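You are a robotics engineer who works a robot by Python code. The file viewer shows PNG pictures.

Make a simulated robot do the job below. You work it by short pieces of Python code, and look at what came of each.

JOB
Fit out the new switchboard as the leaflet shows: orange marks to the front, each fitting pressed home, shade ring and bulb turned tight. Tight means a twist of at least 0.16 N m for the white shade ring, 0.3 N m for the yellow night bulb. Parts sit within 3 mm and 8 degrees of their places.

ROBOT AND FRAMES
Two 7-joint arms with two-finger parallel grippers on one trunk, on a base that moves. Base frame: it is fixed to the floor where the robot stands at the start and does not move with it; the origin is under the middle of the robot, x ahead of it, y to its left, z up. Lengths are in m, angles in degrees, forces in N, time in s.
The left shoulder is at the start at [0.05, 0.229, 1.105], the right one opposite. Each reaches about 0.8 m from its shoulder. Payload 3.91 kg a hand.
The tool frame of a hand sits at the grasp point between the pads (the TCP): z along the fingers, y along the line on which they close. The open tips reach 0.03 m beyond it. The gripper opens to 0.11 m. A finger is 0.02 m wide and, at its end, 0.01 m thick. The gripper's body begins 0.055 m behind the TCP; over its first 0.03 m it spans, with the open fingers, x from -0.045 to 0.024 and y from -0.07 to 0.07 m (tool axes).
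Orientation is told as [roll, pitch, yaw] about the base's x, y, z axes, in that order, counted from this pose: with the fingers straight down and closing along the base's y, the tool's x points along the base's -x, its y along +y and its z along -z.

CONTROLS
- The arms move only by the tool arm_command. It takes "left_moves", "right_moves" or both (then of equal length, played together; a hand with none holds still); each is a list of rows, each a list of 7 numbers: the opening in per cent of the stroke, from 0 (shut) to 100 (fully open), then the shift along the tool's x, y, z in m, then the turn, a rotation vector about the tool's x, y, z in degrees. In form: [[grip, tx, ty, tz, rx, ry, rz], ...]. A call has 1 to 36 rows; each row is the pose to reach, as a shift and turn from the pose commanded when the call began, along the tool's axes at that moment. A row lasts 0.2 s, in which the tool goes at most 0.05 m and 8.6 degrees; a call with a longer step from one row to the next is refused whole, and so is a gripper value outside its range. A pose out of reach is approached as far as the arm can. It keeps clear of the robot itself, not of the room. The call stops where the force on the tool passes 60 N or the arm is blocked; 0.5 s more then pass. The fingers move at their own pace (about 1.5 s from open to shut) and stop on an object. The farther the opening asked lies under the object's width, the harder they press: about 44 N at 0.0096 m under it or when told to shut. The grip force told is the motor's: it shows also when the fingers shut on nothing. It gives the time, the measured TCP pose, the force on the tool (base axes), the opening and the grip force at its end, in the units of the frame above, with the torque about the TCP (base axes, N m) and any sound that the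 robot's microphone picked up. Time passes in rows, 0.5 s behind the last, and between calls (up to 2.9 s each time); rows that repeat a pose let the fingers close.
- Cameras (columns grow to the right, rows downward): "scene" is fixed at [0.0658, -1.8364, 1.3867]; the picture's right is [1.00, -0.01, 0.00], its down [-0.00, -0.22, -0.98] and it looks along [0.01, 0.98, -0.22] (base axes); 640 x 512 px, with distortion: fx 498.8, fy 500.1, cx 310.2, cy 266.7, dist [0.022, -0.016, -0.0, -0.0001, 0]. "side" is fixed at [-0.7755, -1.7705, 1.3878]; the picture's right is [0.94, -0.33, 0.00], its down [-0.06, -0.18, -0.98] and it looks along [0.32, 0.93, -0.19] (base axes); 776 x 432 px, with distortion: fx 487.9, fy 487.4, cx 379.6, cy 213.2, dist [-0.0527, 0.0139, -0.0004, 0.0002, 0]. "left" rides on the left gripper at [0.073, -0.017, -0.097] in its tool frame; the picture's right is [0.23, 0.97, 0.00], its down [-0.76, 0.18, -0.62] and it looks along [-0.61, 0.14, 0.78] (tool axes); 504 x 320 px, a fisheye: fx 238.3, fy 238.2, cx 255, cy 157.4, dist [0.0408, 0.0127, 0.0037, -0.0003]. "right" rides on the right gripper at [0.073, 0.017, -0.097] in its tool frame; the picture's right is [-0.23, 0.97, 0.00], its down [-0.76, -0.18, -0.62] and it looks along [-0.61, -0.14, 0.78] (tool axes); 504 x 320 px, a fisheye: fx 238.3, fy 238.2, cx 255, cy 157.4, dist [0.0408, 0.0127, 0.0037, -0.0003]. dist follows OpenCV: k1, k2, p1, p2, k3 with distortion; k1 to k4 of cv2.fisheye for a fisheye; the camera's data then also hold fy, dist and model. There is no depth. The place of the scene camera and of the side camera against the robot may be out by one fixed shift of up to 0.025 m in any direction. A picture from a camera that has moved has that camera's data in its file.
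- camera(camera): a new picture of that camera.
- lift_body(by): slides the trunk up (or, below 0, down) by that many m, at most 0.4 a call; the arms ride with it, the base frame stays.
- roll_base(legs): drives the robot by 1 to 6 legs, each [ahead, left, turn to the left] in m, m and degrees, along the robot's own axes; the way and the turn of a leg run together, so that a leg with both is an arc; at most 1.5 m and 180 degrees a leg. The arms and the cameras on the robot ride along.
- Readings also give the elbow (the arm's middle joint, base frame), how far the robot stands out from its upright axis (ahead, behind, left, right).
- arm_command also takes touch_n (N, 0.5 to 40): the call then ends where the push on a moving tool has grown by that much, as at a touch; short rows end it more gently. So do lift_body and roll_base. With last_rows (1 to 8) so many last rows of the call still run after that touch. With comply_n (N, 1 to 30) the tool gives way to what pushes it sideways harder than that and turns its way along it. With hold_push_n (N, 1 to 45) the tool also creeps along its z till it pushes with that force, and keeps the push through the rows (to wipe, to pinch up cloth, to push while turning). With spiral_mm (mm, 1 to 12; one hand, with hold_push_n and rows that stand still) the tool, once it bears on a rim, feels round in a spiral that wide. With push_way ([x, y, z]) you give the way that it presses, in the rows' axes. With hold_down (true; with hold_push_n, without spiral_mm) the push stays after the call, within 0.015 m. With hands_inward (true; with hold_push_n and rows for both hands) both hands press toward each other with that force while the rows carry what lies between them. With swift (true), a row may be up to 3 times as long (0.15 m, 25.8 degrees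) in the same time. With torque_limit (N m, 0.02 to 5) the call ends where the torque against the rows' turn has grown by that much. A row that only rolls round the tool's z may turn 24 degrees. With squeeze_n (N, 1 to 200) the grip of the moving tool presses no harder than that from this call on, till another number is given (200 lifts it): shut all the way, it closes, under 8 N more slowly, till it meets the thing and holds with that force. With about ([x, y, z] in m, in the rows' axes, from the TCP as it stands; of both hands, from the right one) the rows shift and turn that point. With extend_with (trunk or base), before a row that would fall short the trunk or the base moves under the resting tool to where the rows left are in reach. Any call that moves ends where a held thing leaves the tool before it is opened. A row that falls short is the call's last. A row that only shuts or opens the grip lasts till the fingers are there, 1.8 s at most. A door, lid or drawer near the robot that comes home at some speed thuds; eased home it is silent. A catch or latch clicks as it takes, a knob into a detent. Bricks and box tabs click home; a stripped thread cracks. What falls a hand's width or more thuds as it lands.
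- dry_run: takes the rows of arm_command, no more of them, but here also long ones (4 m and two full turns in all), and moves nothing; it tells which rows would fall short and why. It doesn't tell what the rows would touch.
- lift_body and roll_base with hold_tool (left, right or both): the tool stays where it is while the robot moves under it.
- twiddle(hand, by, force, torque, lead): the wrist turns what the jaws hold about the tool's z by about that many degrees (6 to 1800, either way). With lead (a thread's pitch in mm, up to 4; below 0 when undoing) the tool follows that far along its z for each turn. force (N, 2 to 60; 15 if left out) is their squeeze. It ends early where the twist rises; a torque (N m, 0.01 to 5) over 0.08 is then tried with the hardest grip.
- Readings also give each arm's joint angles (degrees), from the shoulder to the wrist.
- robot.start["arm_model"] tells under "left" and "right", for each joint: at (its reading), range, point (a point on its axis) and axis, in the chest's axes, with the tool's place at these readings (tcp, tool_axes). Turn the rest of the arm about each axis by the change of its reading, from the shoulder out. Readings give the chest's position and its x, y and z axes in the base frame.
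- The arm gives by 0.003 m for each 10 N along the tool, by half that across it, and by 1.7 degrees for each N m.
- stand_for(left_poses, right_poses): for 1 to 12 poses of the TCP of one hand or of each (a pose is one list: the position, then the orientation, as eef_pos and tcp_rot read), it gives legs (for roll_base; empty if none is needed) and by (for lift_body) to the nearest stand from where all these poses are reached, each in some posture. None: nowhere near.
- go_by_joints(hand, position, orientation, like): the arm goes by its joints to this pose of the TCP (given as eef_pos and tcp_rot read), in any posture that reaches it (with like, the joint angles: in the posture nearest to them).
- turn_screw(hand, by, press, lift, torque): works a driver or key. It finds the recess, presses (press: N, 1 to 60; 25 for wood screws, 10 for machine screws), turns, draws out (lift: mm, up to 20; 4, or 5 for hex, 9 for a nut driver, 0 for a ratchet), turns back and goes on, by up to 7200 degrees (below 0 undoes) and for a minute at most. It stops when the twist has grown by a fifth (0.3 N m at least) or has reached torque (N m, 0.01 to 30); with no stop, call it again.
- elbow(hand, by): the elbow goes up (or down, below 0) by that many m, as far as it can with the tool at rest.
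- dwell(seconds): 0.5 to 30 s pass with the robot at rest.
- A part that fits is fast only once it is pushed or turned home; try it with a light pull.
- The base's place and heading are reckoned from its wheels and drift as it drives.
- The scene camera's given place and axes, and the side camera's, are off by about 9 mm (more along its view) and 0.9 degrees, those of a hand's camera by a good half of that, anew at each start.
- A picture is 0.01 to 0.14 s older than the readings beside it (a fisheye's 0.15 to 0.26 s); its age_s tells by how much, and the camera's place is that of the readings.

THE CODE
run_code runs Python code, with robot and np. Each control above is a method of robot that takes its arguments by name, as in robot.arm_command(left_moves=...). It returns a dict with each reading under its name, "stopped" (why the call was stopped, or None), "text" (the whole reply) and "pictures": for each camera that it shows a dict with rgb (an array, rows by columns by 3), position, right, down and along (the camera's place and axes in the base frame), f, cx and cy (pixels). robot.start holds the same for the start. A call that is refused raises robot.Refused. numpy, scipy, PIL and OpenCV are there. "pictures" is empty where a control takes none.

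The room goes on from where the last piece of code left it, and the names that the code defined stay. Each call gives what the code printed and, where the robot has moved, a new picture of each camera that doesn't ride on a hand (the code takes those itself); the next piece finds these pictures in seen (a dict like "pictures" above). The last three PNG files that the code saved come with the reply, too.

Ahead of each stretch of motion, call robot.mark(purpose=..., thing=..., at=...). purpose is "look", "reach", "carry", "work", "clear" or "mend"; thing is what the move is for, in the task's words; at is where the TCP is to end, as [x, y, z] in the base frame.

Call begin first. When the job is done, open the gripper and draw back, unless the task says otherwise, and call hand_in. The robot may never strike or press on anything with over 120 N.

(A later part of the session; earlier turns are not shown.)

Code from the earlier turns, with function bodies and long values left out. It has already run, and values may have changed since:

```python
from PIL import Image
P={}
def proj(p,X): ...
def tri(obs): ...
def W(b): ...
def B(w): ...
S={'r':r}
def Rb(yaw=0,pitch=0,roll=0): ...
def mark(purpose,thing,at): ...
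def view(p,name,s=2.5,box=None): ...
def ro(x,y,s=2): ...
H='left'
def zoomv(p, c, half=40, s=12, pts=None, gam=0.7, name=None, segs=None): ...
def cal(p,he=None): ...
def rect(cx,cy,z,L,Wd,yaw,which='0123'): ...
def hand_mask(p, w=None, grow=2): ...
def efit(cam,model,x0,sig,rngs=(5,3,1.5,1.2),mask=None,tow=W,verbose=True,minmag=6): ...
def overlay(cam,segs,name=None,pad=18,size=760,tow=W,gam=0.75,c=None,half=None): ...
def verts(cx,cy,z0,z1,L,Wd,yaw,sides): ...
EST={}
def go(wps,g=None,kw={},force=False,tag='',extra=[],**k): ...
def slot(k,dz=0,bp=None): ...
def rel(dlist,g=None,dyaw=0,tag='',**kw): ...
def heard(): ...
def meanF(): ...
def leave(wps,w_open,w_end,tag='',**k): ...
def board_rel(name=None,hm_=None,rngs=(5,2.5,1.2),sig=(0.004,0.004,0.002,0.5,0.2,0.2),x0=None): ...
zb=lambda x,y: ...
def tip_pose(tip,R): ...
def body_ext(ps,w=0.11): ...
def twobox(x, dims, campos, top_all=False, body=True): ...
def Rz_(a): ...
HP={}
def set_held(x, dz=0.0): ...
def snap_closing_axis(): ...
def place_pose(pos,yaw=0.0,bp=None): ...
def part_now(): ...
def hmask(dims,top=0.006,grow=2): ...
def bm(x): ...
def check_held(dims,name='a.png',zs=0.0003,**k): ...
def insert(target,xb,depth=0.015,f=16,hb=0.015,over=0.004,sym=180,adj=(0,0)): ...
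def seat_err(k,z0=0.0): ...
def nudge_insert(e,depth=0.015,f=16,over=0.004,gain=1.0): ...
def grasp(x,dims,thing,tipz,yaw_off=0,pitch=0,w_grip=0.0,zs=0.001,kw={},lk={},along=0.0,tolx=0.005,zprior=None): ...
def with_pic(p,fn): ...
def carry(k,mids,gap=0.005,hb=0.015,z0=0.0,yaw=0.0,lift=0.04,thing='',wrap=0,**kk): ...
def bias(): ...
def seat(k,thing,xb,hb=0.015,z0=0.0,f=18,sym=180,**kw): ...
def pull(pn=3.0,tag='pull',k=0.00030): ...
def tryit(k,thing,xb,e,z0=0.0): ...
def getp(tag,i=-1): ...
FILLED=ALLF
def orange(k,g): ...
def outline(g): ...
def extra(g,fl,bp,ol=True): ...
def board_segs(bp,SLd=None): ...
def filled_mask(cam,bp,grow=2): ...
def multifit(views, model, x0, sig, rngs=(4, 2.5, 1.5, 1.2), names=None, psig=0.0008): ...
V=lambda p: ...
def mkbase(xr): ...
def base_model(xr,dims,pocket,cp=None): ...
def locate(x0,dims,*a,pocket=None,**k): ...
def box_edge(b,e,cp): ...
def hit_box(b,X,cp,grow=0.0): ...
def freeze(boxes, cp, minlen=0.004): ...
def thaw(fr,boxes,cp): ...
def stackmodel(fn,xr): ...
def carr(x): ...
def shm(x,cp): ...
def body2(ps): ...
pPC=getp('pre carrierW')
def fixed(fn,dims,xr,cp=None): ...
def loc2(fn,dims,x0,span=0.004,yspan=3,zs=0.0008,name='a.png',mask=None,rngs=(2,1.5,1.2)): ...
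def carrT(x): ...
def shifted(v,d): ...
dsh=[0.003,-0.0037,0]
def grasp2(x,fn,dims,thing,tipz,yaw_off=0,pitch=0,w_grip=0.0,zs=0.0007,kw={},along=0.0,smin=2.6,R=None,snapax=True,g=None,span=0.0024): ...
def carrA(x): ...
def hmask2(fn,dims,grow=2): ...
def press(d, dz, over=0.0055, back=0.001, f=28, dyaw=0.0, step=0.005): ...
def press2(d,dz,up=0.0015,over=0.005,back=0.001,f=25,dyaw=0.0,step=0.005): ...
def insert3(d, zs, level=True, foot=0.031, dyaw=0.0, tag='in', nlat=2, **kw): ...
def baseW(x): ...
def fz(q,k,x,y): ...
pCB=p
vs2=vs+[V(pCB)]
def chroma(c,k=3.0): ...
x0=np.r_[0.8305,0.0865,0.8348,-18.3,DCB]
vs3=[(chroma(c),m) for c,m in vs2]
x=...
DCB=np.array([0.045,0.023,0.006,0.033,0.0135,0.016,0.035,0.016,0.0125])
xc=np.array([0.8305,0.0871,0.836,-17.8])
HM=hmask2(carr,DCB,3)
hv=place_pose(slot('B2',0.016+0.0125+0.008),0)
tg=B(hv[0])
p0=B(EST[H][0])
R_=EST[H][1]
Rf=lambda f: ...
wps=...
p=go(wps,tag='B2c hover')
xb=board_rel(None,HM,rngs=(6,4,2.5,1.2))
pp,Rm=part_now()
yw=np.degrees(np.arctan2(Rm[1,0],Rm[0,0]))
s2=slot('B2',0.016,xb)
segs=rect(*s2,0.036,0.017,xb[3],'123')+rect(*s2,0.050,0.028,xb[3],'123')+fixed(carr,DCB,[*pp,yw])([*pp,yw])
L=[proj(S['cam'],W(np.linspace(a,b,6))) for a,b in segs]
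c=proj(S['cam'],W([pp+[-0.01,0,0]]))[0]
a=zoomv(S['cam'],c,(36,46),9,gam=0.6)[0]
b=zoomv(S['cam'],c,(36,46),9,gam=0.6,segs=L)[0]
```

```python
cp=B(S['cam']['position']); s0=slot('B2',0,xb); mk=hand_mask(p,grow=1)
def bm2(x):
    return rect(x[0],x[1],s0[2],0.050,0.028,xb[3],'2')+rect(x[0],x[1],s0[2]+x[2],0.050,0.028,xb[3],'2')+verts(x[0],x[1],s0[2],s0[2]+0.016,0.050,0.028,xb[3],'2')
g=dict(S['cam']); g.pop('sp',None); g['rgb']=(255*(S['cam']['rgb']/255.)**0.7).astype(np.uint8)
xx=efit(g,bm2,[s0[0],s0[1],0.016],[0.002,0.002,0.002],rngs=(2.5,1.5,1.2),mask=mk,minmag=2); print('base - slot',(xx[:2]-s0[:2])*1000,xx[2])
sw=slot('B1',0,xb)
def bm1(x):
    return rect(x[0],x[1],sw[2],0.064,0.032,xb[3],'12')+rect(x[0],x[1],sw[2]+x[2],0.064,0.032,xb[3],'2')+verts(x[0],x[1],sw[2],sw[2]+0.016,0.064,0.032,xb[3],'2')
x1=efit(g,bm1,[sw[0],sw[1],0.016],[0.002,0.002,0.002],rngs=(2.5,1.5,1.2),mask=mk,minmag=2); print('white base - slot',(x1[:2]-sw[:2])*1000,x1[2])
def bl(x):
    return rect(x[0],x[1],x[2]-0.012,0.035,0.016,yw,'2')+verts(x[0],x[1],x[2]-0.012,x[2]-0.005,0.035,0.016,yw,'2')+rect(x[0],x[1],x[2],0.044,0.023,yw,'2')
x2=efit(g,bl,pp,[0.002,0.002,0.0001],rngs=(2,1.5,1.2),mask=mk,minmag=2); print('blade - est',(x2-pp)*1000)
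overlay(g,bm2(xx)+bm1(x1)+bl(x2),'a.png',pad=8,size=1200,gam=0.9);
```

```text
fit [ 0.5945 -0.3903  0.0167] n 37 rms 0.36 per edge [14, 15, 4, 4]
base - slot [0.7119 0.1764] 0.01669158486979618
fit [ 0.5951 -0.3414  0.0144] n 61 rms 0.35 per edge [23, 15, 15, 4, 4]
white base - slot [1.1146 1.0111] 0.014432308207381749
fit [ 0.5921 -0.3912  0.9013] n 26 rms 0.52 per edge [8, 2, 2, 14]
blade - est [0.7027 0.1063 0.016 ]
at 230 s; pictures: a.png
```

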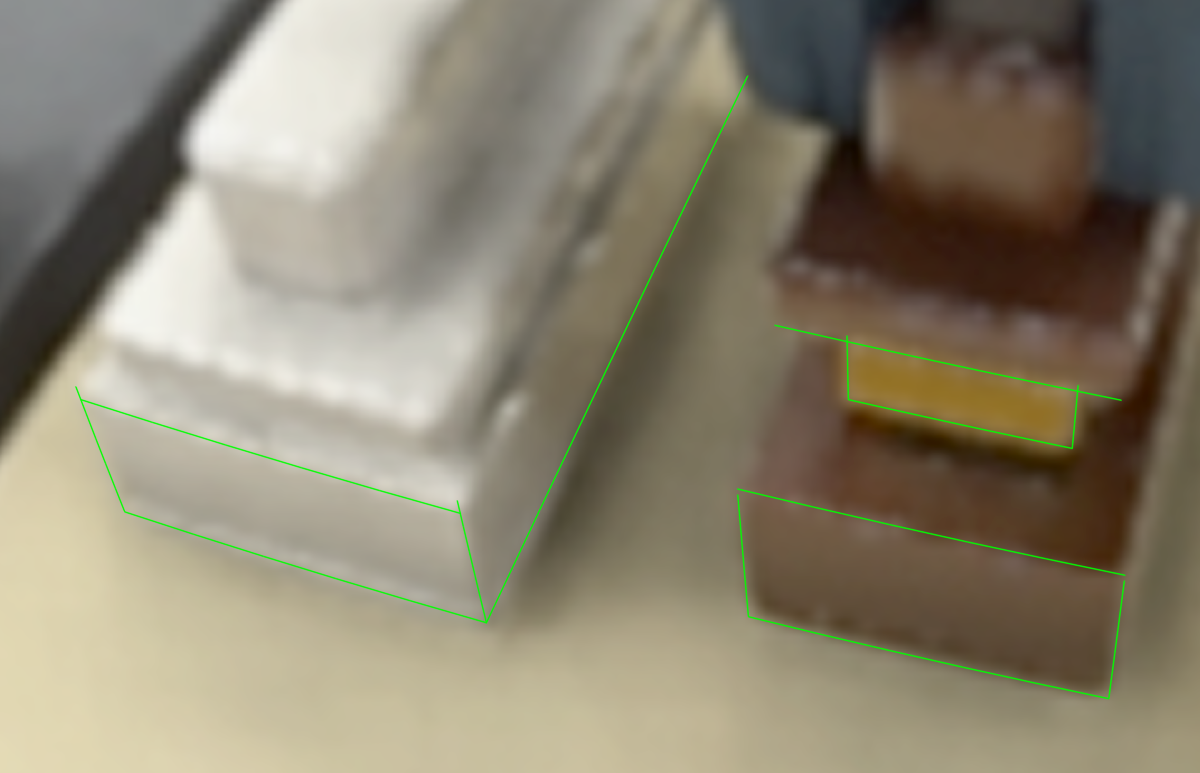

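```python
def enter(d,gap,depth,foot,dyaw=0.0,f=8,level=True):
    zs=[-gap*0.3,-gap*0.6,-gap*0.85]+list(np.linspace(-gap-0.0015,-depth,max(2,int(np.ceil((depth-gap)/0.0045))+1)))
    p=insert3(d,zs,foot=foot,dyaw=dyaw,touch_n=f,level=level); return not S['r']['stopped']
def push(dz,over=0.0075,f=32):
    p=rel([[0,0,-z] for z in (dz*0.7,dz+over*0.3,dz+over*0.7,dz+over,dz+over,dz+over)],tag='push',touch_n=f); S['hd']=heard(); print('mean F',meanF().round(1)); return p
mark('work','brown fuse carrier',place_pose(slot('B2',0.016,xb),0,xb)[0])
if enter([0.0024,0.0008],0.006,0.016,0.012,dyaw=0.25):
    xb,e=seat_err('B2',0.016)
    push((e[2]-1.0)/1000)
xb,e=seat_err('B2',0.016); zoomv(S['cam'],c,(36,46),9,gam=0.6,name='a.png');
```

```text
t=231.3 uvz [ 0.5834 -0.3906  0.9254] rpy [ -0.2 -17.1   0. ] F [-1.1 -0.4  0.7] T [-0.01  0.04 -0.01] w 0.0126 g 44.1 q [68, 27, -82, 92, -126, 93, -76] zc 1.2243 
   >> left joints allow a turn about the tool's z of: [100.0, -270.0]
fit [ 0.4922 -0.3423  0.8643 -0.1912  0.149  -0.0068] n 302 rms 0.13 per edge 
TCP in board frame (mm) [ 91.32 -47.83  61.15]
part - seat (mm) [0.07 0.18 3.92]
t=232.7 uvz [ 0.5824 -0.3912  0.9245] rpy [ -0.  -17.3   0.1] F [-1.2  4.6 15.6] T [0.27 0.05 0.03] w 0.0126 g 44.1 q [68, 27, -82, 91, -126, 93, -77] zc 1.2242 
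   >> left joints allow a turn about the tool's z of: [100.0, -270.0]
   >> heard: snap
mean F [-2.2  4.  16.1]
fit [ 0.4917 -0.3426  0.8668 -0.1344  0.1521  0.0119] n 301 rms 0.13 per edge 
TCP in board frame (mm) [ 90.82 -48.23  57.9 ]
part - seat (mm) [-0.27 -0.09  0.72]
at 233 s; pictures: scene, side, a.png
```

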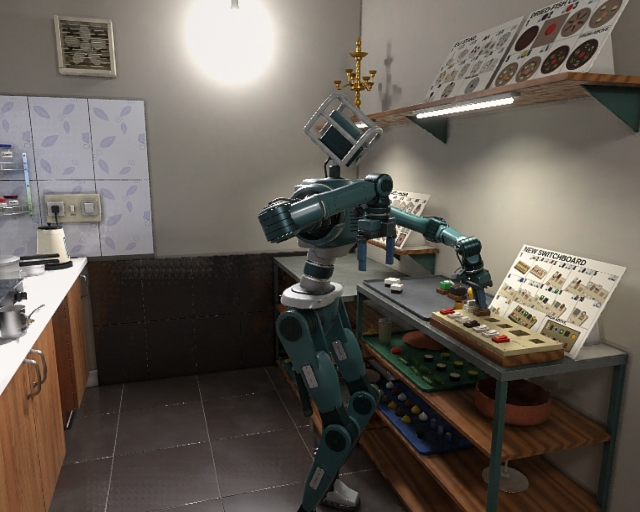

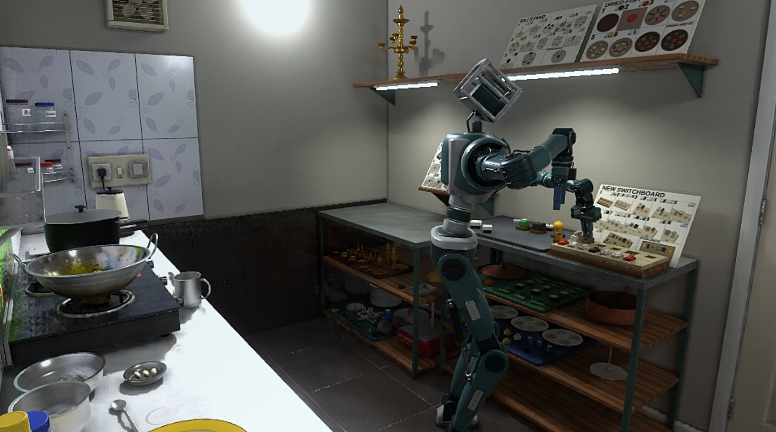

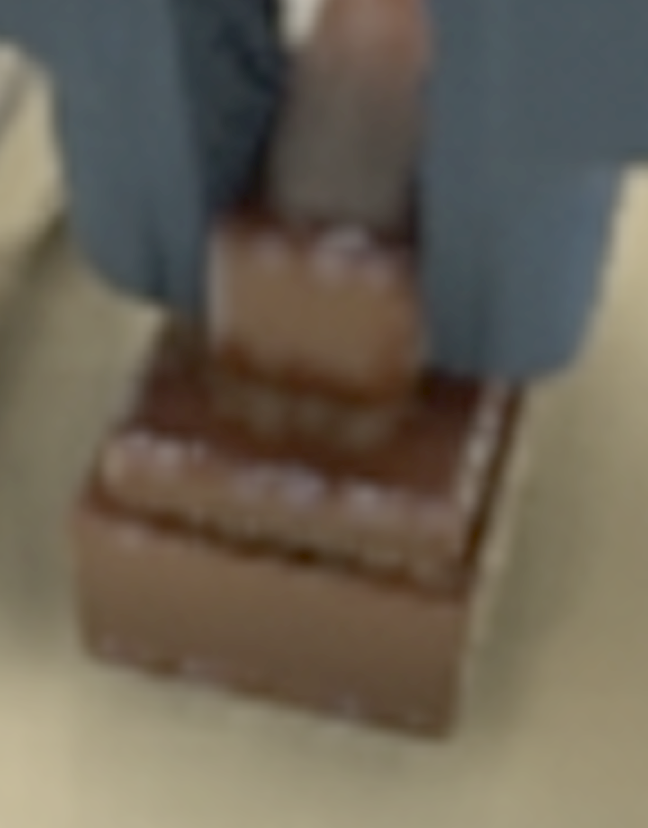

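```python
def ease(k=1.8,pn=1.0):
    F=meanF()[2]; z=(F+pn)/k/1000
    rel([[0,0,z*f] for f in (0.45,0.78,0.93,1,1,1)],tag='pull'); F=meanF()[2]; hd=heard(); print('mean F',meanF().round(1))
    if F>-0.8 and 'pop' not in hd:
        rel([[0,0,(F+1.8)/2.2/1000]]*3,tag='pull'); F=meanF()[2]; hd=heard(); print('mean F',meanF().round(1))
    return F,hd
mark('work','brown fuse carrier',EST[H][0])
F,hd=ease(1.85); xb,e=seat_err('B2',0.016)
```

```text
t=234.0 uvz [ 0.5829 -0.392   0.9242] rpy [  0. -17.  -0.] F [-2.4 -0.2 -2.7] T [0.07 0.   0.02] w 0.0126 g 44.5 q [68, 27, -82, 91, -126, 93, -76] zc 1.2239 
   >> left joints allow a turn about the tool's z of: [100.0, -270.0]
mean F [-2.3  0.5 -2.2]
fit [ 0.4919 -0.3433  0.8665 -0.1763  0.2214 -0.0156] n 301 rms 0.14 per edge 
TCP in board frame (mm) [ 91.11 -48.17  57.94]
part - seat (mm) [-0.15 -0.06  0.71]
at 234 s; pictures: scene, side
```

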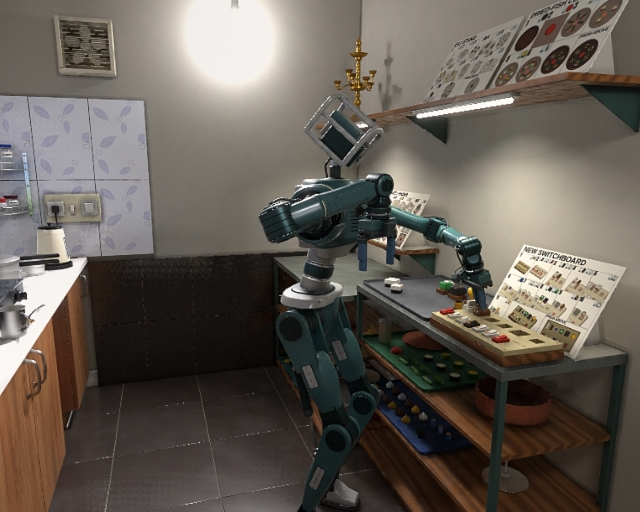

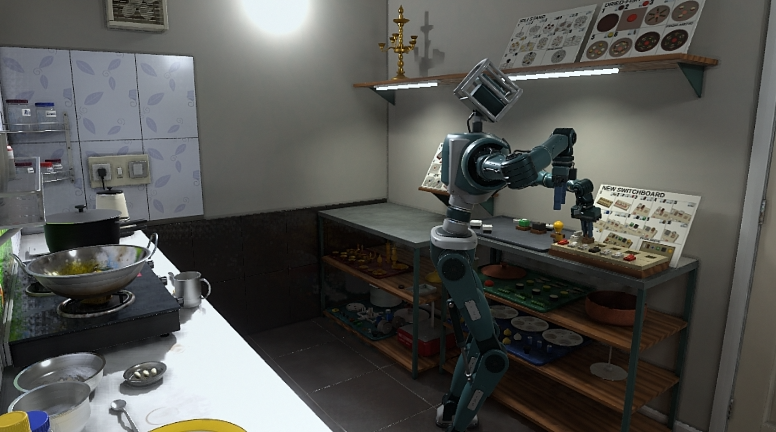

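```python
FILLED['B2']=(0.050,0.028,0.030); BRD=np.r_[0.4915,-0.3427,0.866,-0.17,0,0]
pCBl=getp('low'); pCBg=getp('grip')
ims=[];ims2=[]
for q in (pPC,pCB,pCBl):
    c=proj(cal(q),W([[0.82,-0.037,0.845]]))[0]; ims.append(zoomv(q,c,42,7,gam=1.0)[0])
    c=proj(cal(q),W([[0.803,0.023,0.835]]))[0]; ims2.append(zoomv(q,c,42,7,gam=0.7)[0])
Image.fromarray(np.concatenate([np.concatenate(ims,1),np.concatenate(ims2,1)],0)).save('a.png')
q=P['left']; zoomv(q,ro(1000,420,2.5),(110,70),7,gam=1.0,name='b.png');
```

```text
at 234 s; pictures: a.png, b.png
```

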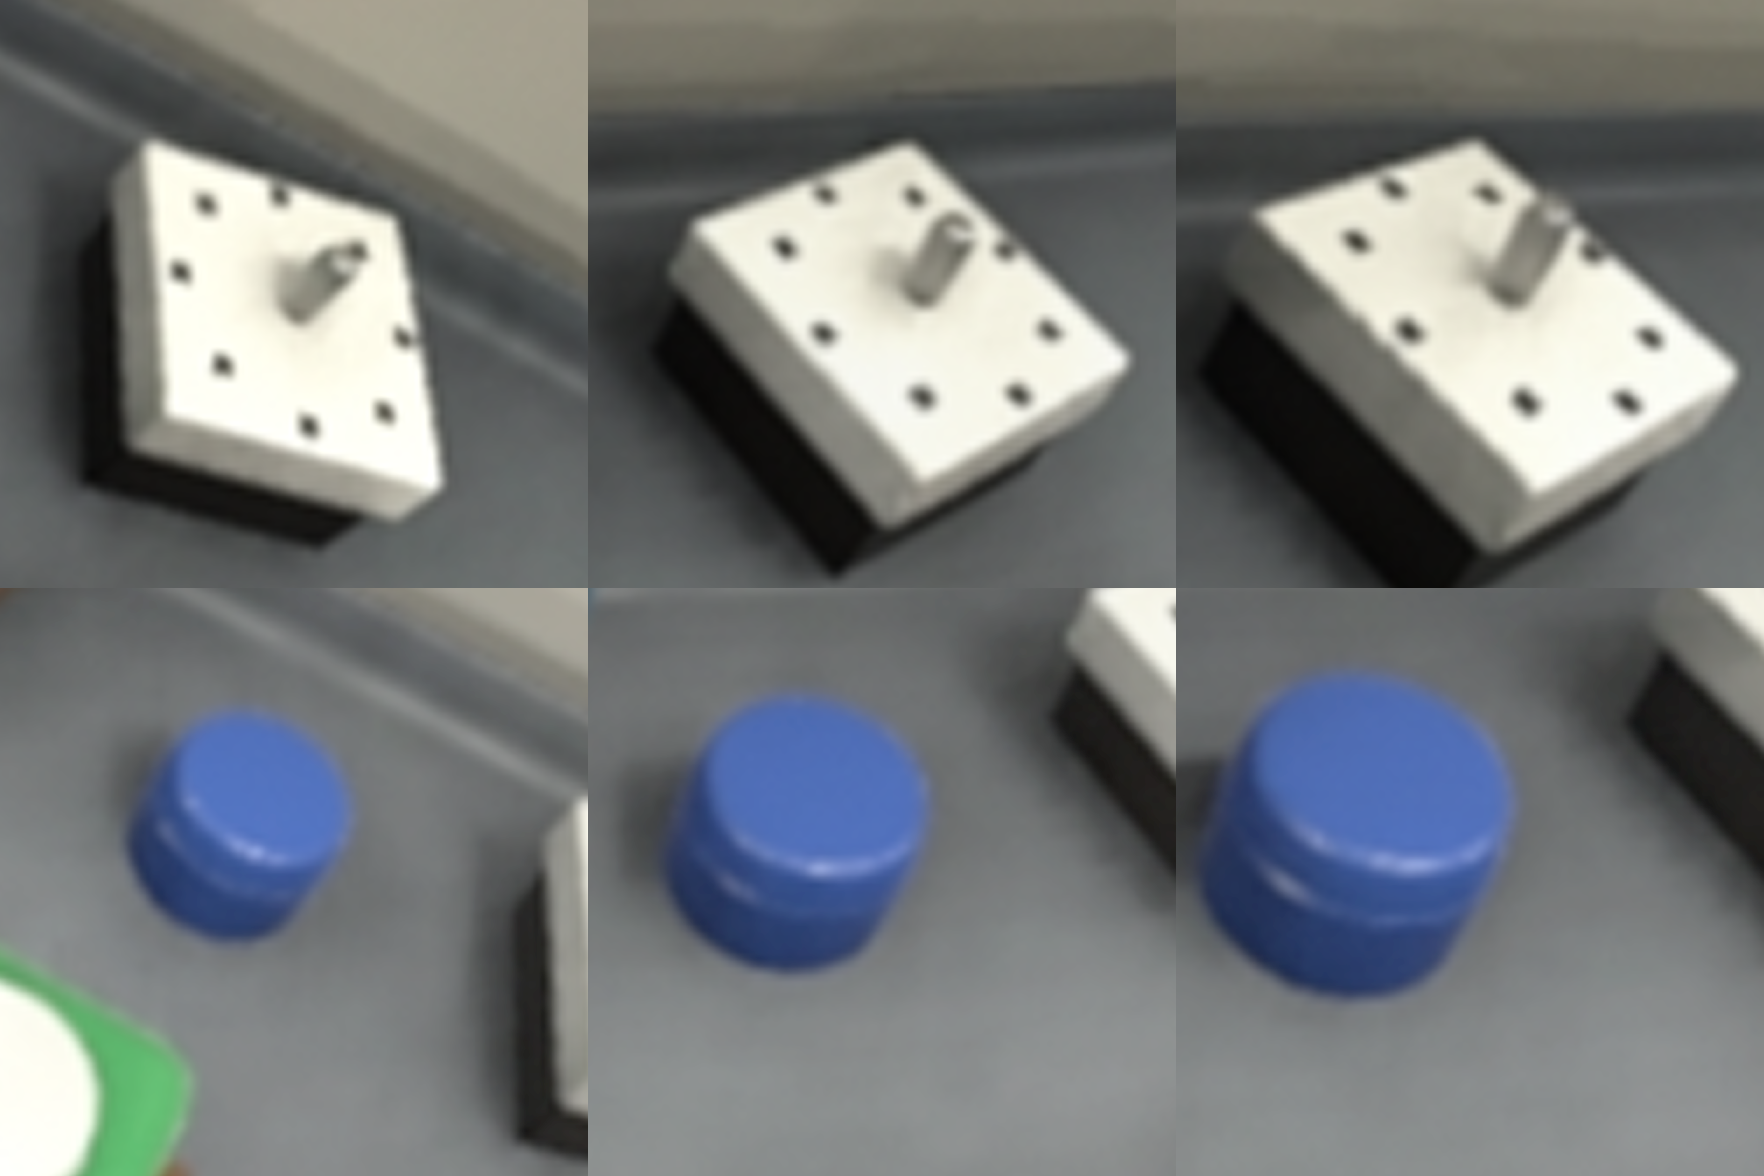

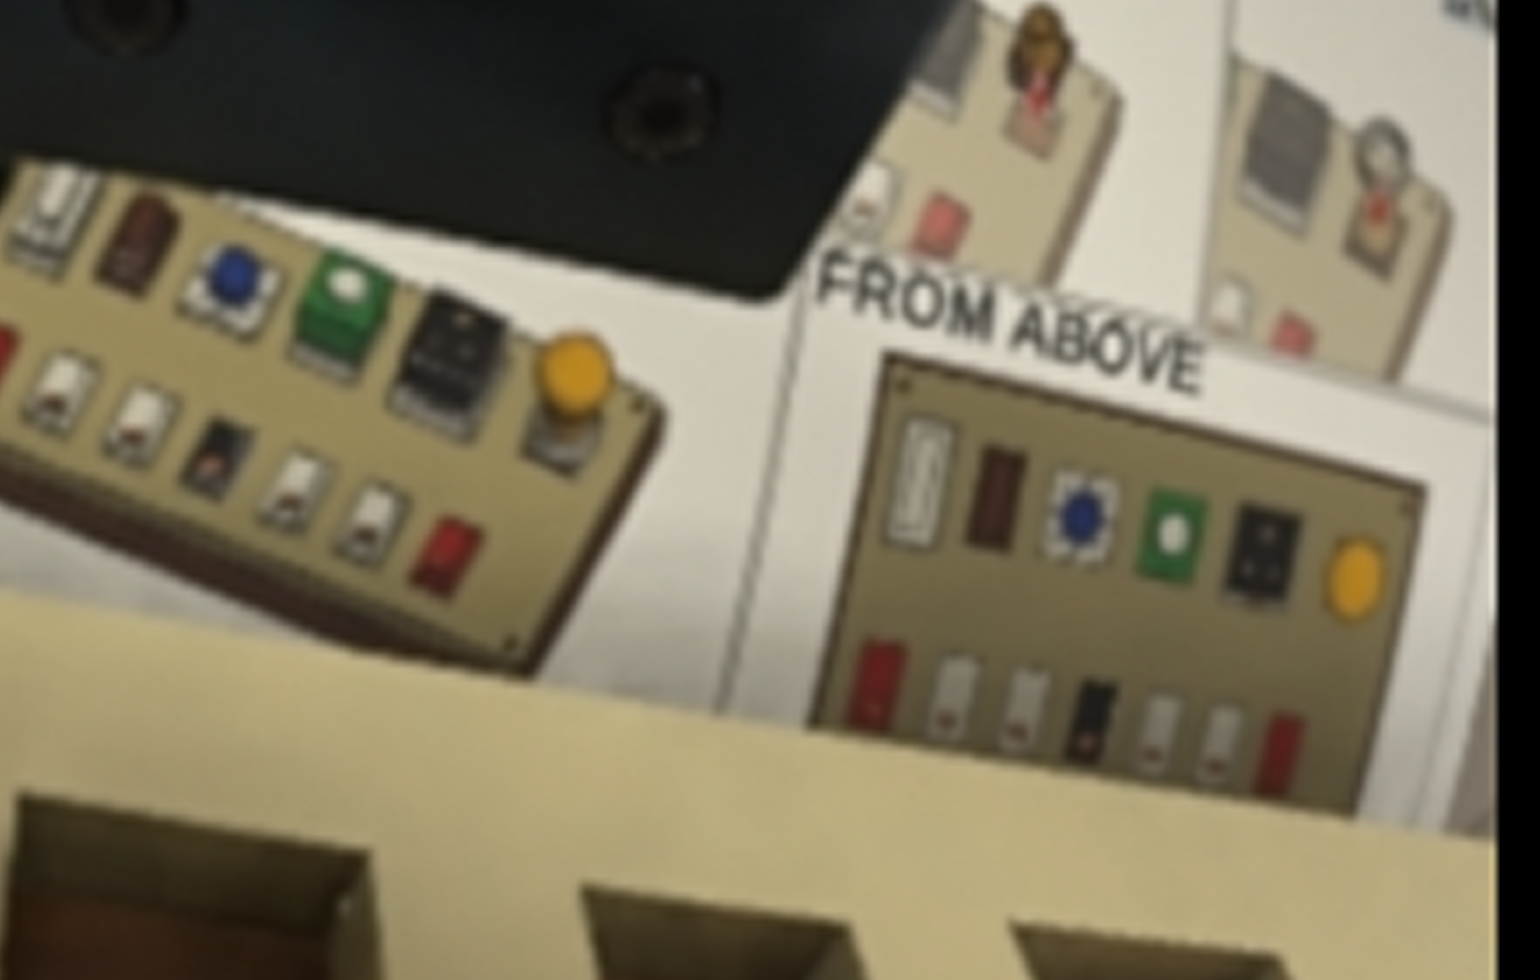

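```python
def plate(x):
    cx,cy,z,yaw,L,Wd,hp,l,w,hb=x
    return [(cx,cy,z,z+hp,L,Wd,yaw,0.0,'a'),(cx,cy,z-hb,z,l,w,yaw,0,'st')]
vs=[shifted(V(pPC),dsh),V(pCB),V(pCBl)]
def fz2(q,k,x,y,P3=[0.82,-0.037,0.845],y0=0):
    c=proj(cal(q),W([P3]))[0]; return (c[0]+42-(x-588*k)/7,c[1]+42-(y-y0)/7)
Cs=[]
for a,b in [((148,143),(697,226)),((395,218),(912,143)),((442,485),(1130,355)),((168,413),(922,480))]:
    X,e_=tri([(vs[0][0],fz2(pPC,0,*a)),(vs[1][0],fz2(pCB,1,*b))]); print(B(X),np.round(e_,4)); Cs.append(B(X))
Cs=np.array(Cs); d=(Cs[0]-Cs[3]+Cs[1]-Cs[2]); yw=np.degrees(np.arctan2(d[1],d[0])); print(Cs.mean(0),yw)
x0=np.array([*Cs.mean(0)[:2],0.8376,yw,0.044,0.044,0.009,0.040,0.040,0.015])
x=multifit(vs,stackmodel(plate,x0),x0,[.003,.003,.001,4,.001,.001,.002,.0005,.0005,.0003],rngs=(3,2,1.5,1.2),names='a.png',psig=0.001); xrg=x.copy()
```

```text
[ 0.8317 -0.013   0.8485] [0.0002 0.0002]
[ 0.8415 -0.0533  0.8498] [0.0001 0.0001]
[ 0.801  -0.0644  0.8494] [0.0001 0.0001]
[ 0.7904 -0.0236  0.8482] [0.0001 0.0001]
[ 0.8161 -0.0386  0.8489] 14.923591098612349
fit [ 0.8174 -0.0395  0.8379 14.4535  0.0436  0.0436  0.009   0.0395  0.0404  0.0149] [(148, 0.18), (157, 0.19), (173, 0.25)] [ 1.8 -0.7 -1.  -0.3 -0.2  0.6 -0.5  0.9  0.6]
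at 234 s; pictures: a.png
```

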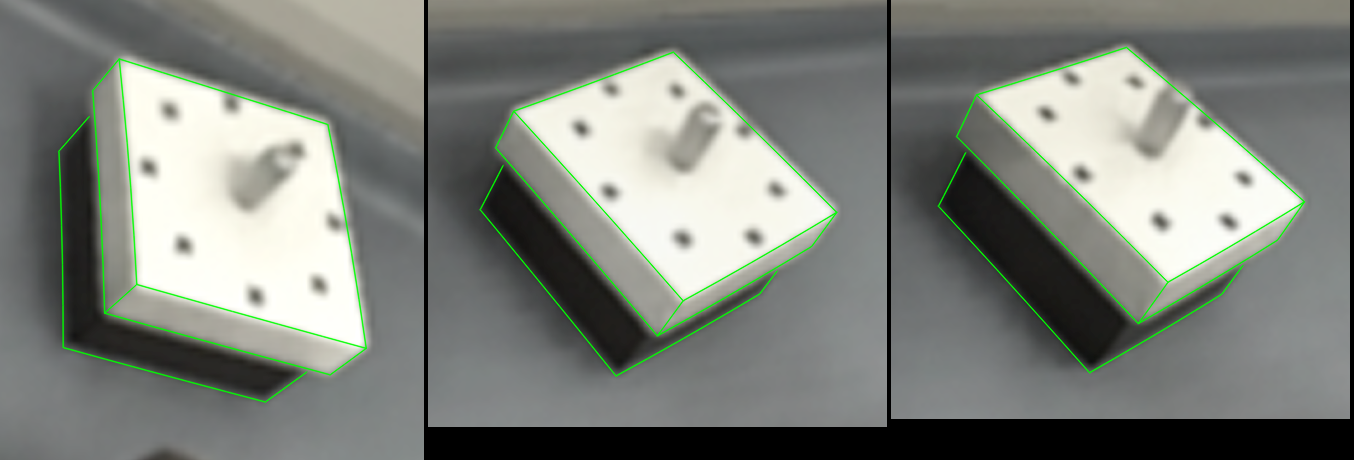

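```python
DRG=np.array([0.0436,0.0436,0.009,0.040,0.040,0.015])
p0=B(EST[H][0]); Rc_=Rb(14.45,-13); hd=np.array([np.cos(np.radians(14.45)),np.sin(np.radians(14.45)),0])
hvR=tip_pose(np.array([0.8174,-0.0395,0.878])-0.012*hd,Rc_); gR=tip_pose(np.array([0.8174,-0.0395,0.842]),Rc_); print(body2(hvR),body2(gR))
wps=[(W(p0+[0,0,0.035]),EST[H][1]),(W([0.62,-0.27,0.985]),Rb(3,-16)),(W([0.74,-0.10,0.975]),Rb(11,-14)),hvR]
assert body2(gR)[1][0]<0.864
mark('reach','fan regulator',hvR[0])
p=leave(wps,0.024,0.057,tag='reg hover'); pRG=p; view(p,'b.png',2.5)
xr_,s_=loc2(plate,DRG,xrg[:4],0.0032,0,zs=0.001)
```

```text
(array([ 0.676, -0.118,  0.958]), array([0.843, 0.016, 1.037])) (array([ 0.687, -0.115,  0.922]), array([0.854, 0.019, 1.001]))
t=237.8 uvz [ 0.7994 -0.0436  0.9105] rpy [ -0.3 -13.2  14.5] F [ 0.2  0.8 -0.6] T [0.01 0.02 0.03] w 0.057 g 0.1 q [58, 75, -74, 84, -109, 69, -112] zc 1.2239 ('err', [0.6, 0.8, 1.0])
   >> left joints allow a turn about the tool's z of: [60.0, -280.0]
fit [ 0.8189 -0.0394  0.838  14.6553] n 124 rms 0.19 per edge [17, 16, 22, 23, 19, 2, 2, 19, 2, 2]
score 5.33
at 238 s; pictures: scene, side, b.png, a.png
```

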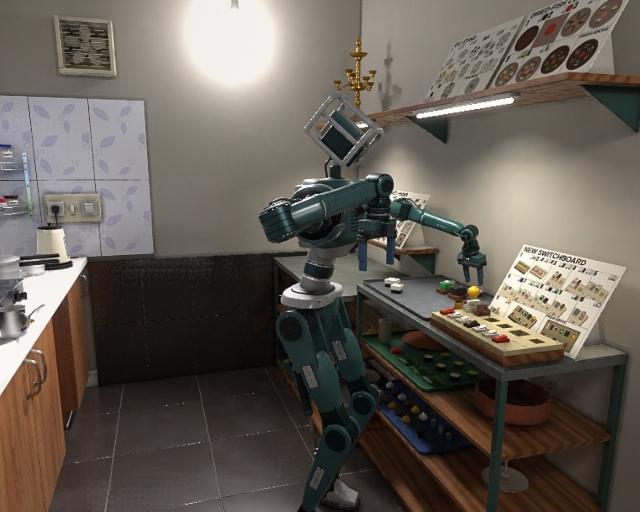

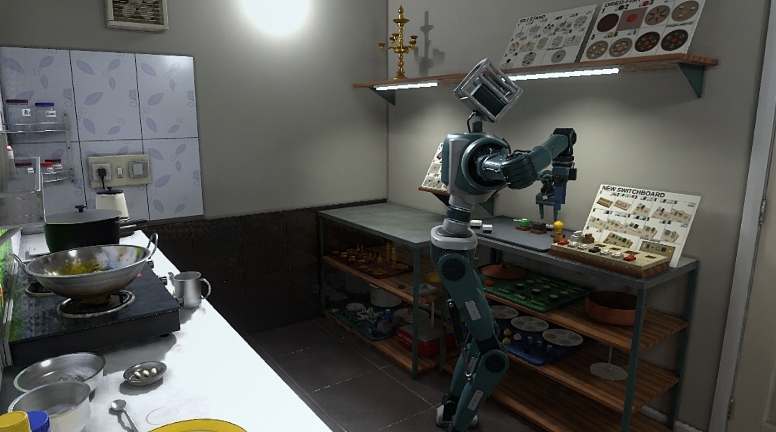

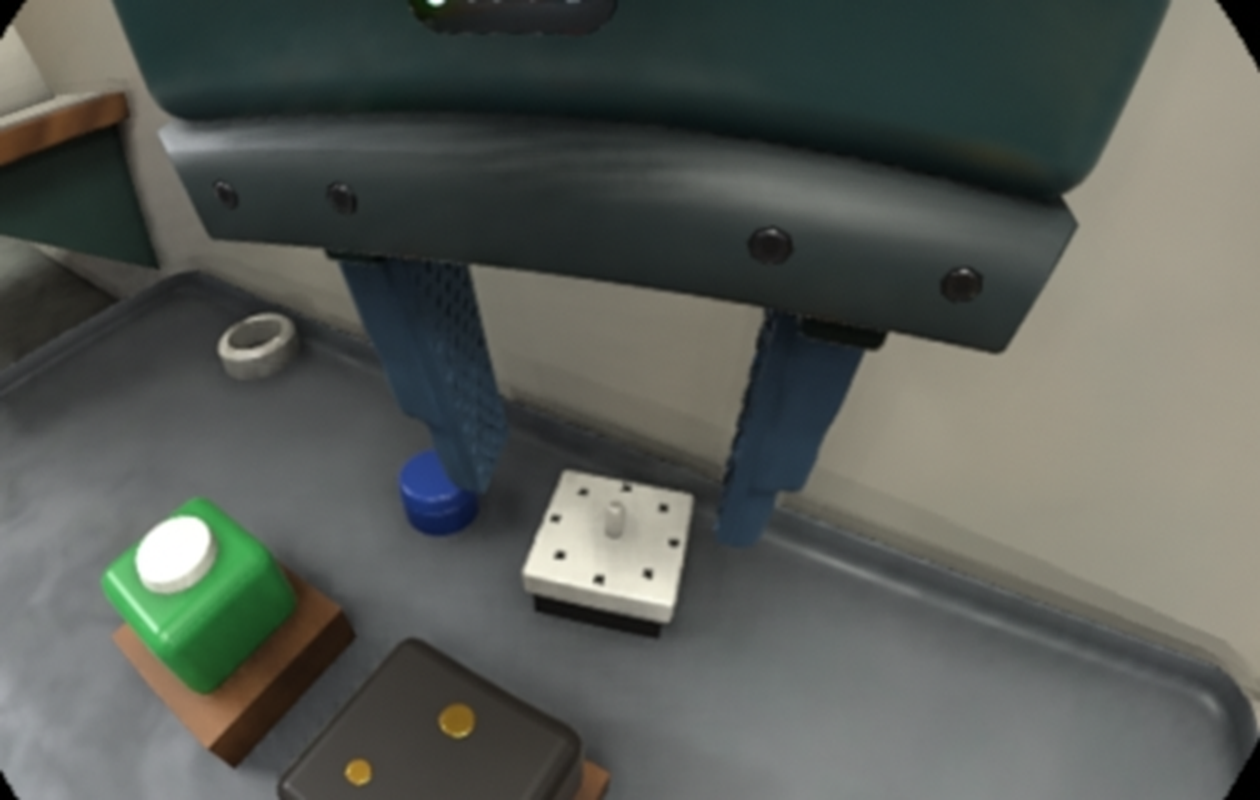

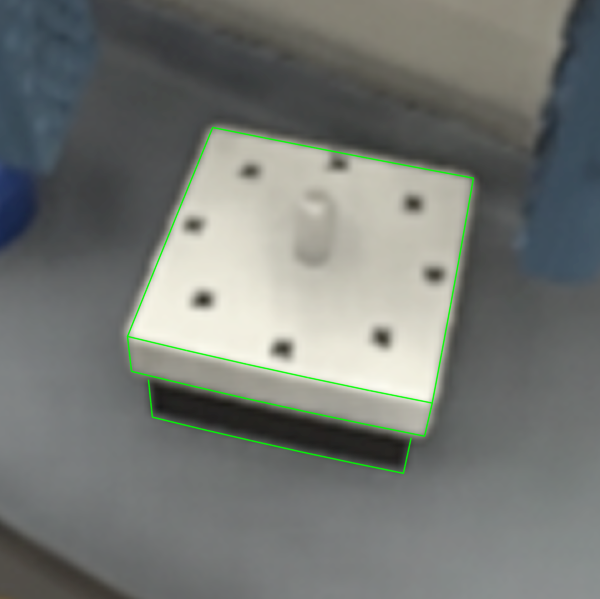

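```python
ok=grasp2(xr_,plate,DRG,'fan regulator',0.0036,pitch=-11,zs=0.001)
```

```text
t=238.9 uvz [ 0.8127 -0.0398  0.8739] rpy [  0.2 -10.9  14.9] F [-0.1  0.1  0.5] T [ 0.   -0.02 -0.02] w 0.057 g 0.0 q [56, 70, -75, 75, -107, 66, -117] zc 1.2239 ('err', [-0.2, 1.1, 0.6])
   >> left joints allow a turn about the tool's z of: [50.0, -290.0]
fit [ 0.8183 -0.039   0.8374 14.6389] n 152 rms 0.25 per edge [20, 20, 28, 29, 24, 2, 2, 2, 23, 2]
score 5.32
in tool (mm) [ 1.44 -0.78 36.86] axes [[-0.982, -0.005, -0.189], [-0.006, 1.0, 0.003], [0.189, 0.004, -0.982]]
t=240.0 uvz [ 0.8127 -0.0398  0.8739] rpy [  0.2 -10.9  14.9] F [0.1 0.1 0.6] T [ 0.01  0.02 -0.01] w 0.0426 g 44.0 q [56, 70, -75, 75, -107, 66, -117] zc 1.2239 
   >> left joints allow a turn about the tool's z of: [50.0, -290.0]
fit [ 0.818  -0.0379  0.8388 14.6085] n 129 rms 0.26 per edge 
score 4.37
in tool (mm) [ 1.2   0.38 35.54] axes [[-0.982, -0.006, -0.189], [-0.006, 1.0, 0.003], [0.189, 0.004, -0.982]]
at 240 s; pictures: scene, side, a.png, b.png
```

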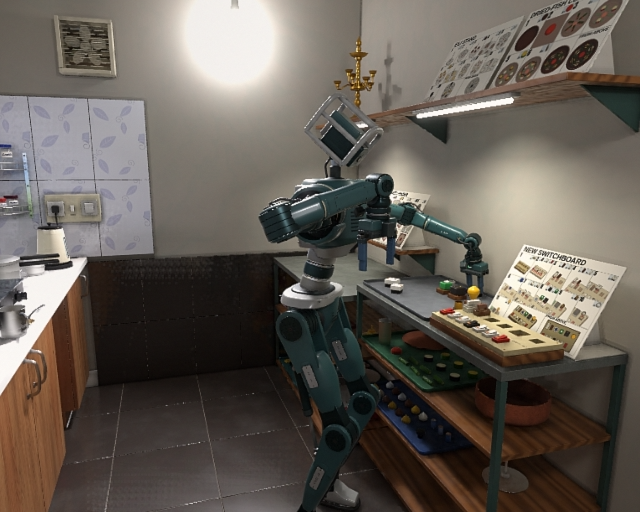

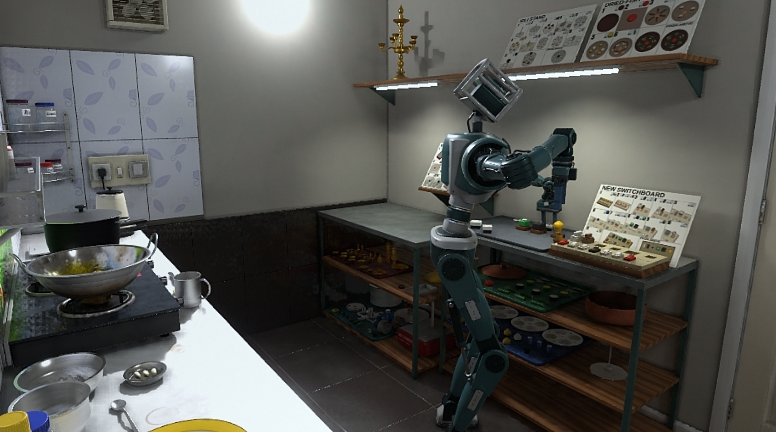

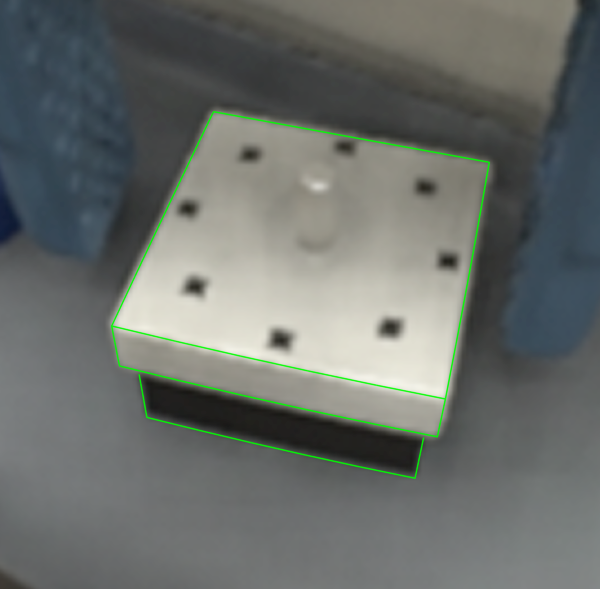

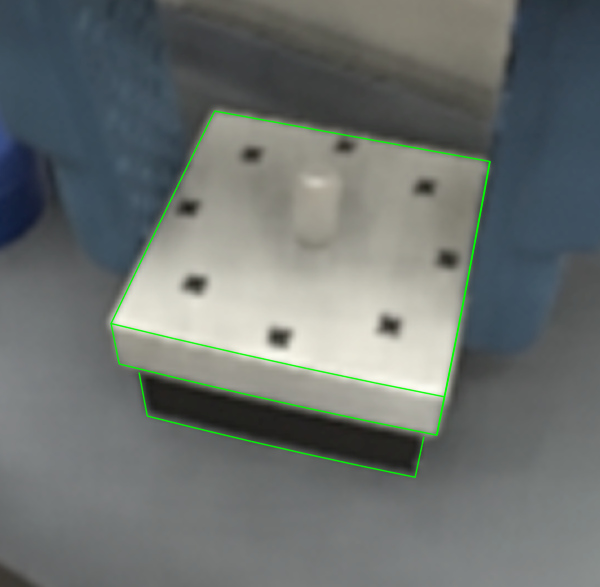

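```python
x,sc_=loc2(plate,DRG,[0.8184,-0.0379,0.8377,14.7],0,0,zs=0.00015,mask=hand_mask(P['left'],grow=1),name=None); set_held(x); snap_closing_axis(); HP['p'][0]+=0.0003; HP['p'][1]=0.00025
def regm(x): return plate(x)+[(0,0,0.009,0.022,0.006,0.006,0,0)]
HM=hmask2(regm,DRG,3)
def carry2(k,z0,hb,mids,thing,gap=0.008,lift=(0,0,0.04),yaw=0.0,wrap=0,pre=(0,0.002,0.024),tag=None):
    hv=place_pose(slot(k,z0+hb+gap),yaw); tg=B(hv[0]); p0=B(EST[H][0]); R_=EST[H][1]
    M=hv[1]@R_.T; dy=(np.degrees(np.arctan2(M[1,0],M[0,0]))+180)%360-180+wrap
    Rf=lambda f:Rz_(dy*f)@R_
    wps=[(W(p0+lift),Rf(0.03))]+[(W(m[:3]),Rf(m[3])) for m in mids]+[(W(tg+pre),hv[1]),hv]
    mark('carry',thing,place_pose(slot(k,z0),yaw)[0])
    return go(wps,tag=tag or k+' hover')
def offs(k,z0,name=None,rngs=(6,4,2.5,1.2)):
    xb=board_rel(name,HM,rngs=rngs); pp,Rm=part_now(); yw=np.degrees(np.arctan2(Rm[1,0],Rm[0,0])); e=(pp-slot(k,z0,xb))*1000
    print('part - seat',e.round(2),'yaw',round(yw,2),'tilt',np.degrees(Rm[:2,2]).round(2)); return xb,e,yw
p=carry2('B3',0.0,0.015,[(0.76,-0.10,0.975,0.3),(0.66,-0.24,0.985,0.7),(0.595,-0.40,0.975,1.0)],'fan regulator',lift=(-0.006,0,0.045),pre=(0,0.002,0.02))
xb,e,yw=offs('B3',0,'a.png')
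pp,Rm=part_now(); x,sc_=loc2(plate,DRG,[*pp,yw],0,0,zs=0.00015,mask=hand_mask(P['left'],grow=1),name='b.png'); print('held shift',((x[:3]-pp)*1000).round(2),x[3]-yw)
```

```text
fit [ 0.8181 -0.0378  0.8385 14.6509] n 123 rms 0.27 per edge [3, 7, 28, 29, 24, 2, 2, 2, 23, 3]
score 4.74
in tool (mm) [ 1.08  0.46 35.81] axes [[-0.982, -0.005, -0.189], [-0.006, 1.0, 0.003], [0.189, 0.004, -0.982]]
t=243.6 uvz [ 0.5873 -0.4468  0.9234] rpy [ -0.1 -11.   -0.3] F [-0.4  1.1  0. ] T [-0.02  0.01  0.  ] w 0.0426 g 44.4 q [70, 17, -80, 74, -120, 89, -84] zc 1.2252 ('err', [-1.4, 0.4, -1.0])
   >> left joints allow a turn about the tool's z of: [90.0, -280.0]
fit [ 0.4919 -0.343   0.8668 -0.0043  0.0438 -0.0388] n 291 rms 0.14 per edge 
TCP in board frame (mm) [  95.41 -103.81   56.65]
part - seat [-2.05  0.31 21.23] yaw -0.31 tilt [-0.11  0.12]
fit [ 0.5924 -0.4468  0.8886 -0.7569] n 101 rms 0.45 per edge [3, 7, 28, 30, 22, 2, 2, 1, 3, 3]
score 4.06
held shift [-0.4  -0.12  0.61] -0.4458180694606519
at 244 s; pictures: scene, side, a.png, b.png
```

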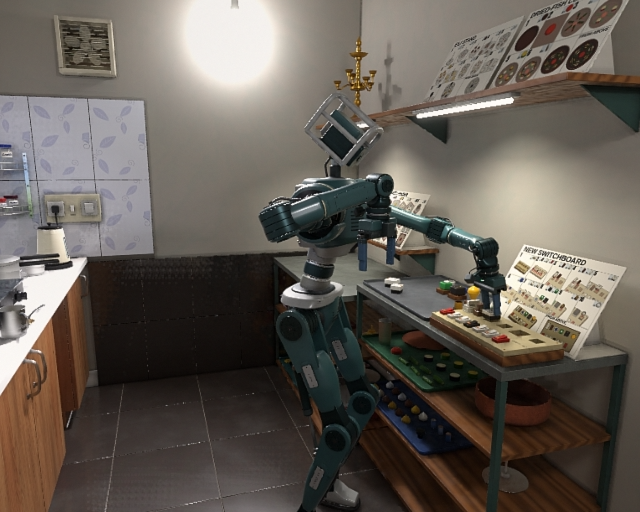

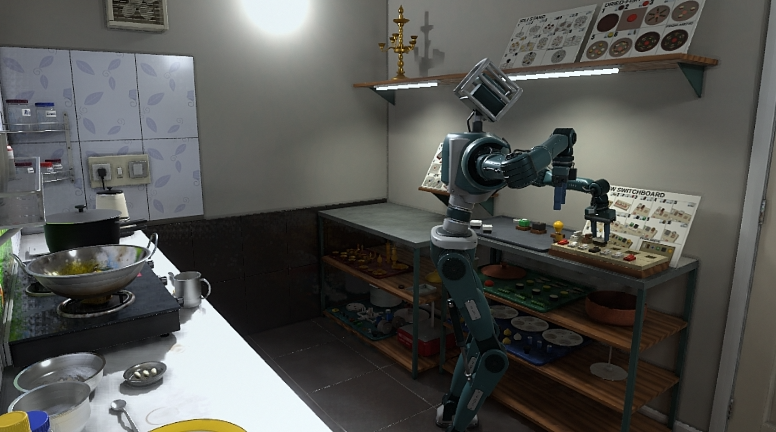

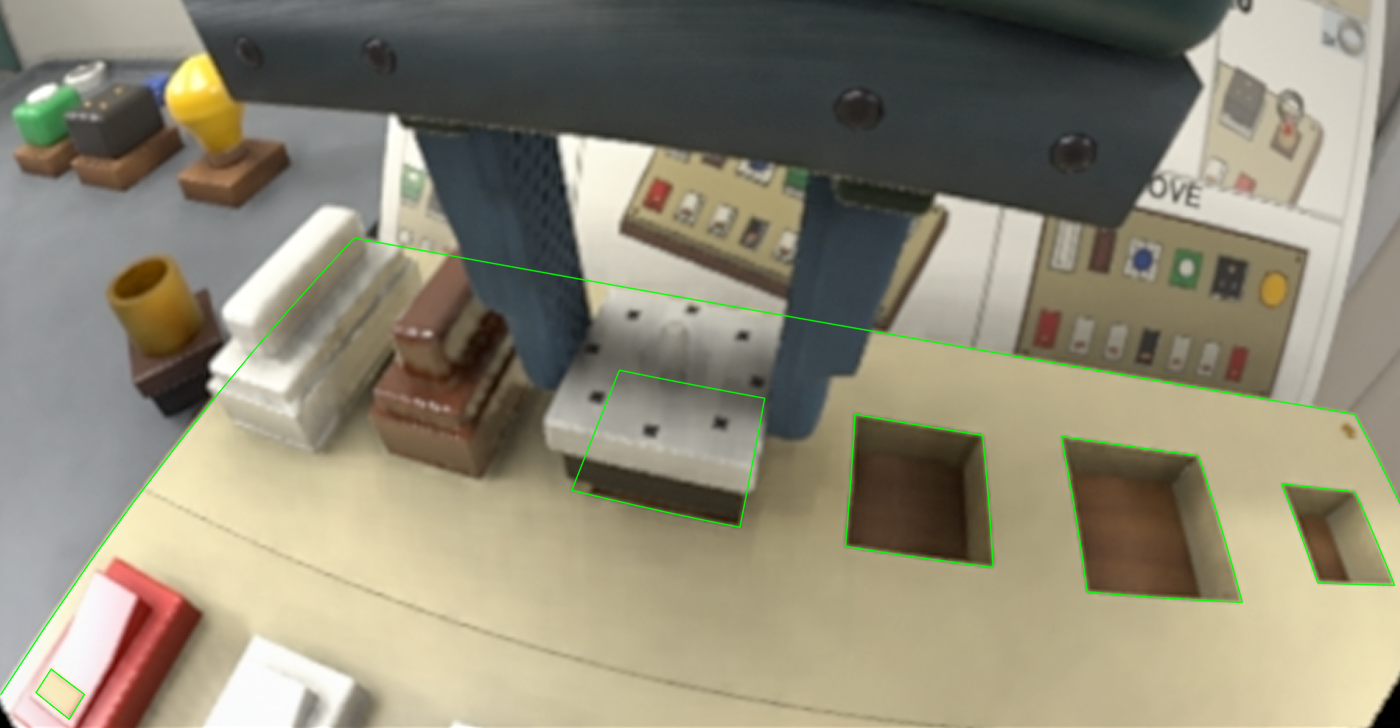

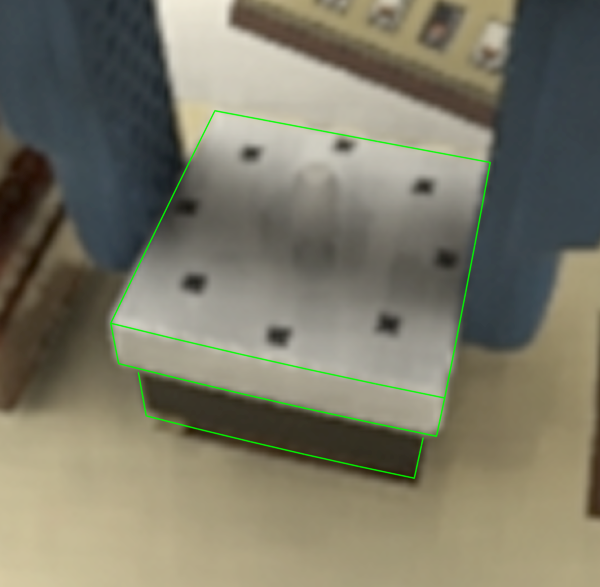

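```python
mark('work','fan regulator',place_pose(slot('B3',0,xb),0,xb)[0])
HP['p'][0]+=0.0002
ok,xb,e=seat('B3','fan regulator',xb,hb=0.015,z0=0.0,f=16,sym=90); print(S['hd']); view(P['left'],'a.png',2)
```

```text
to go (mm) [  2.25  -0.31 -21.19] dyaw 0.31 gap 6.2 tilt [-0.11  0.12]
t=246.2 uvz [ 0.5898 -0.4476  0.9016] rpy [  0.  -11.2  -0.2] F [0.1 0.7 2.4] T [ 0.09 -0.06  0.08] w 0.0426 g 44.1 q [68, 16, -81, 71, -121, 87, -85] zc 1.225 
   >> left joints allow a turn about the tool's z of: [90.0, -280.0]
   >> heard: snap
   >> stopped in row 9 (left hand): the force on the tool changed by as much as was asked; the commanded pose now lies on the row's line, as far along as the tool got
fit [ 0.4921 -0.3432  0.8664 -0.0246  0.144  -0.0465] n 277 rms 0.14 per edge 
TCP in board frame (mm) [  97.71 -104.23   35.46]
part - seat (mm) [ 0.15 -0.07  0.02]
t=246.9 uvz [ 0.5897 -0.4475  0.9017] rpy [  0.  -11.2  -0.2] F [ 1.8 -1.6  0.3] T [ 0.06 -0.08  0.01] w 0.0426 g 44.2 q [68, 16, -81, 72, -122, 87, -85] zc 1.2252 
   >> left joints allow a turn about the tool's z of: [90.0, -280.0]
t=247.4 uvz [ 0.5897 -0.4475  0.9017] rpy [  0.  -11.2  -0.2] F [ 1.7 -2.4 -0.4] T [ 0.02 -0.07  0.02] w 0.0426 g 44.1 q [68, 16, -81, 72, -122, 87, -85] zc 1.2252 
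   >> left joints allow a turn about the tool's z of: [90.0, -280.0]
fit [ 0.4921 -0.3432  0.8664 -0.0275  0.1575 -0.0515] n 277 rms 0.14 per edge 
TCP in board frame (mm) [  97.71 -104.21   35.46]
part - seat (mm) [ 0.15 -0.06  0.02]
CHECK
heard: snap
at 247 s; pictures: scene, side, a.png
```

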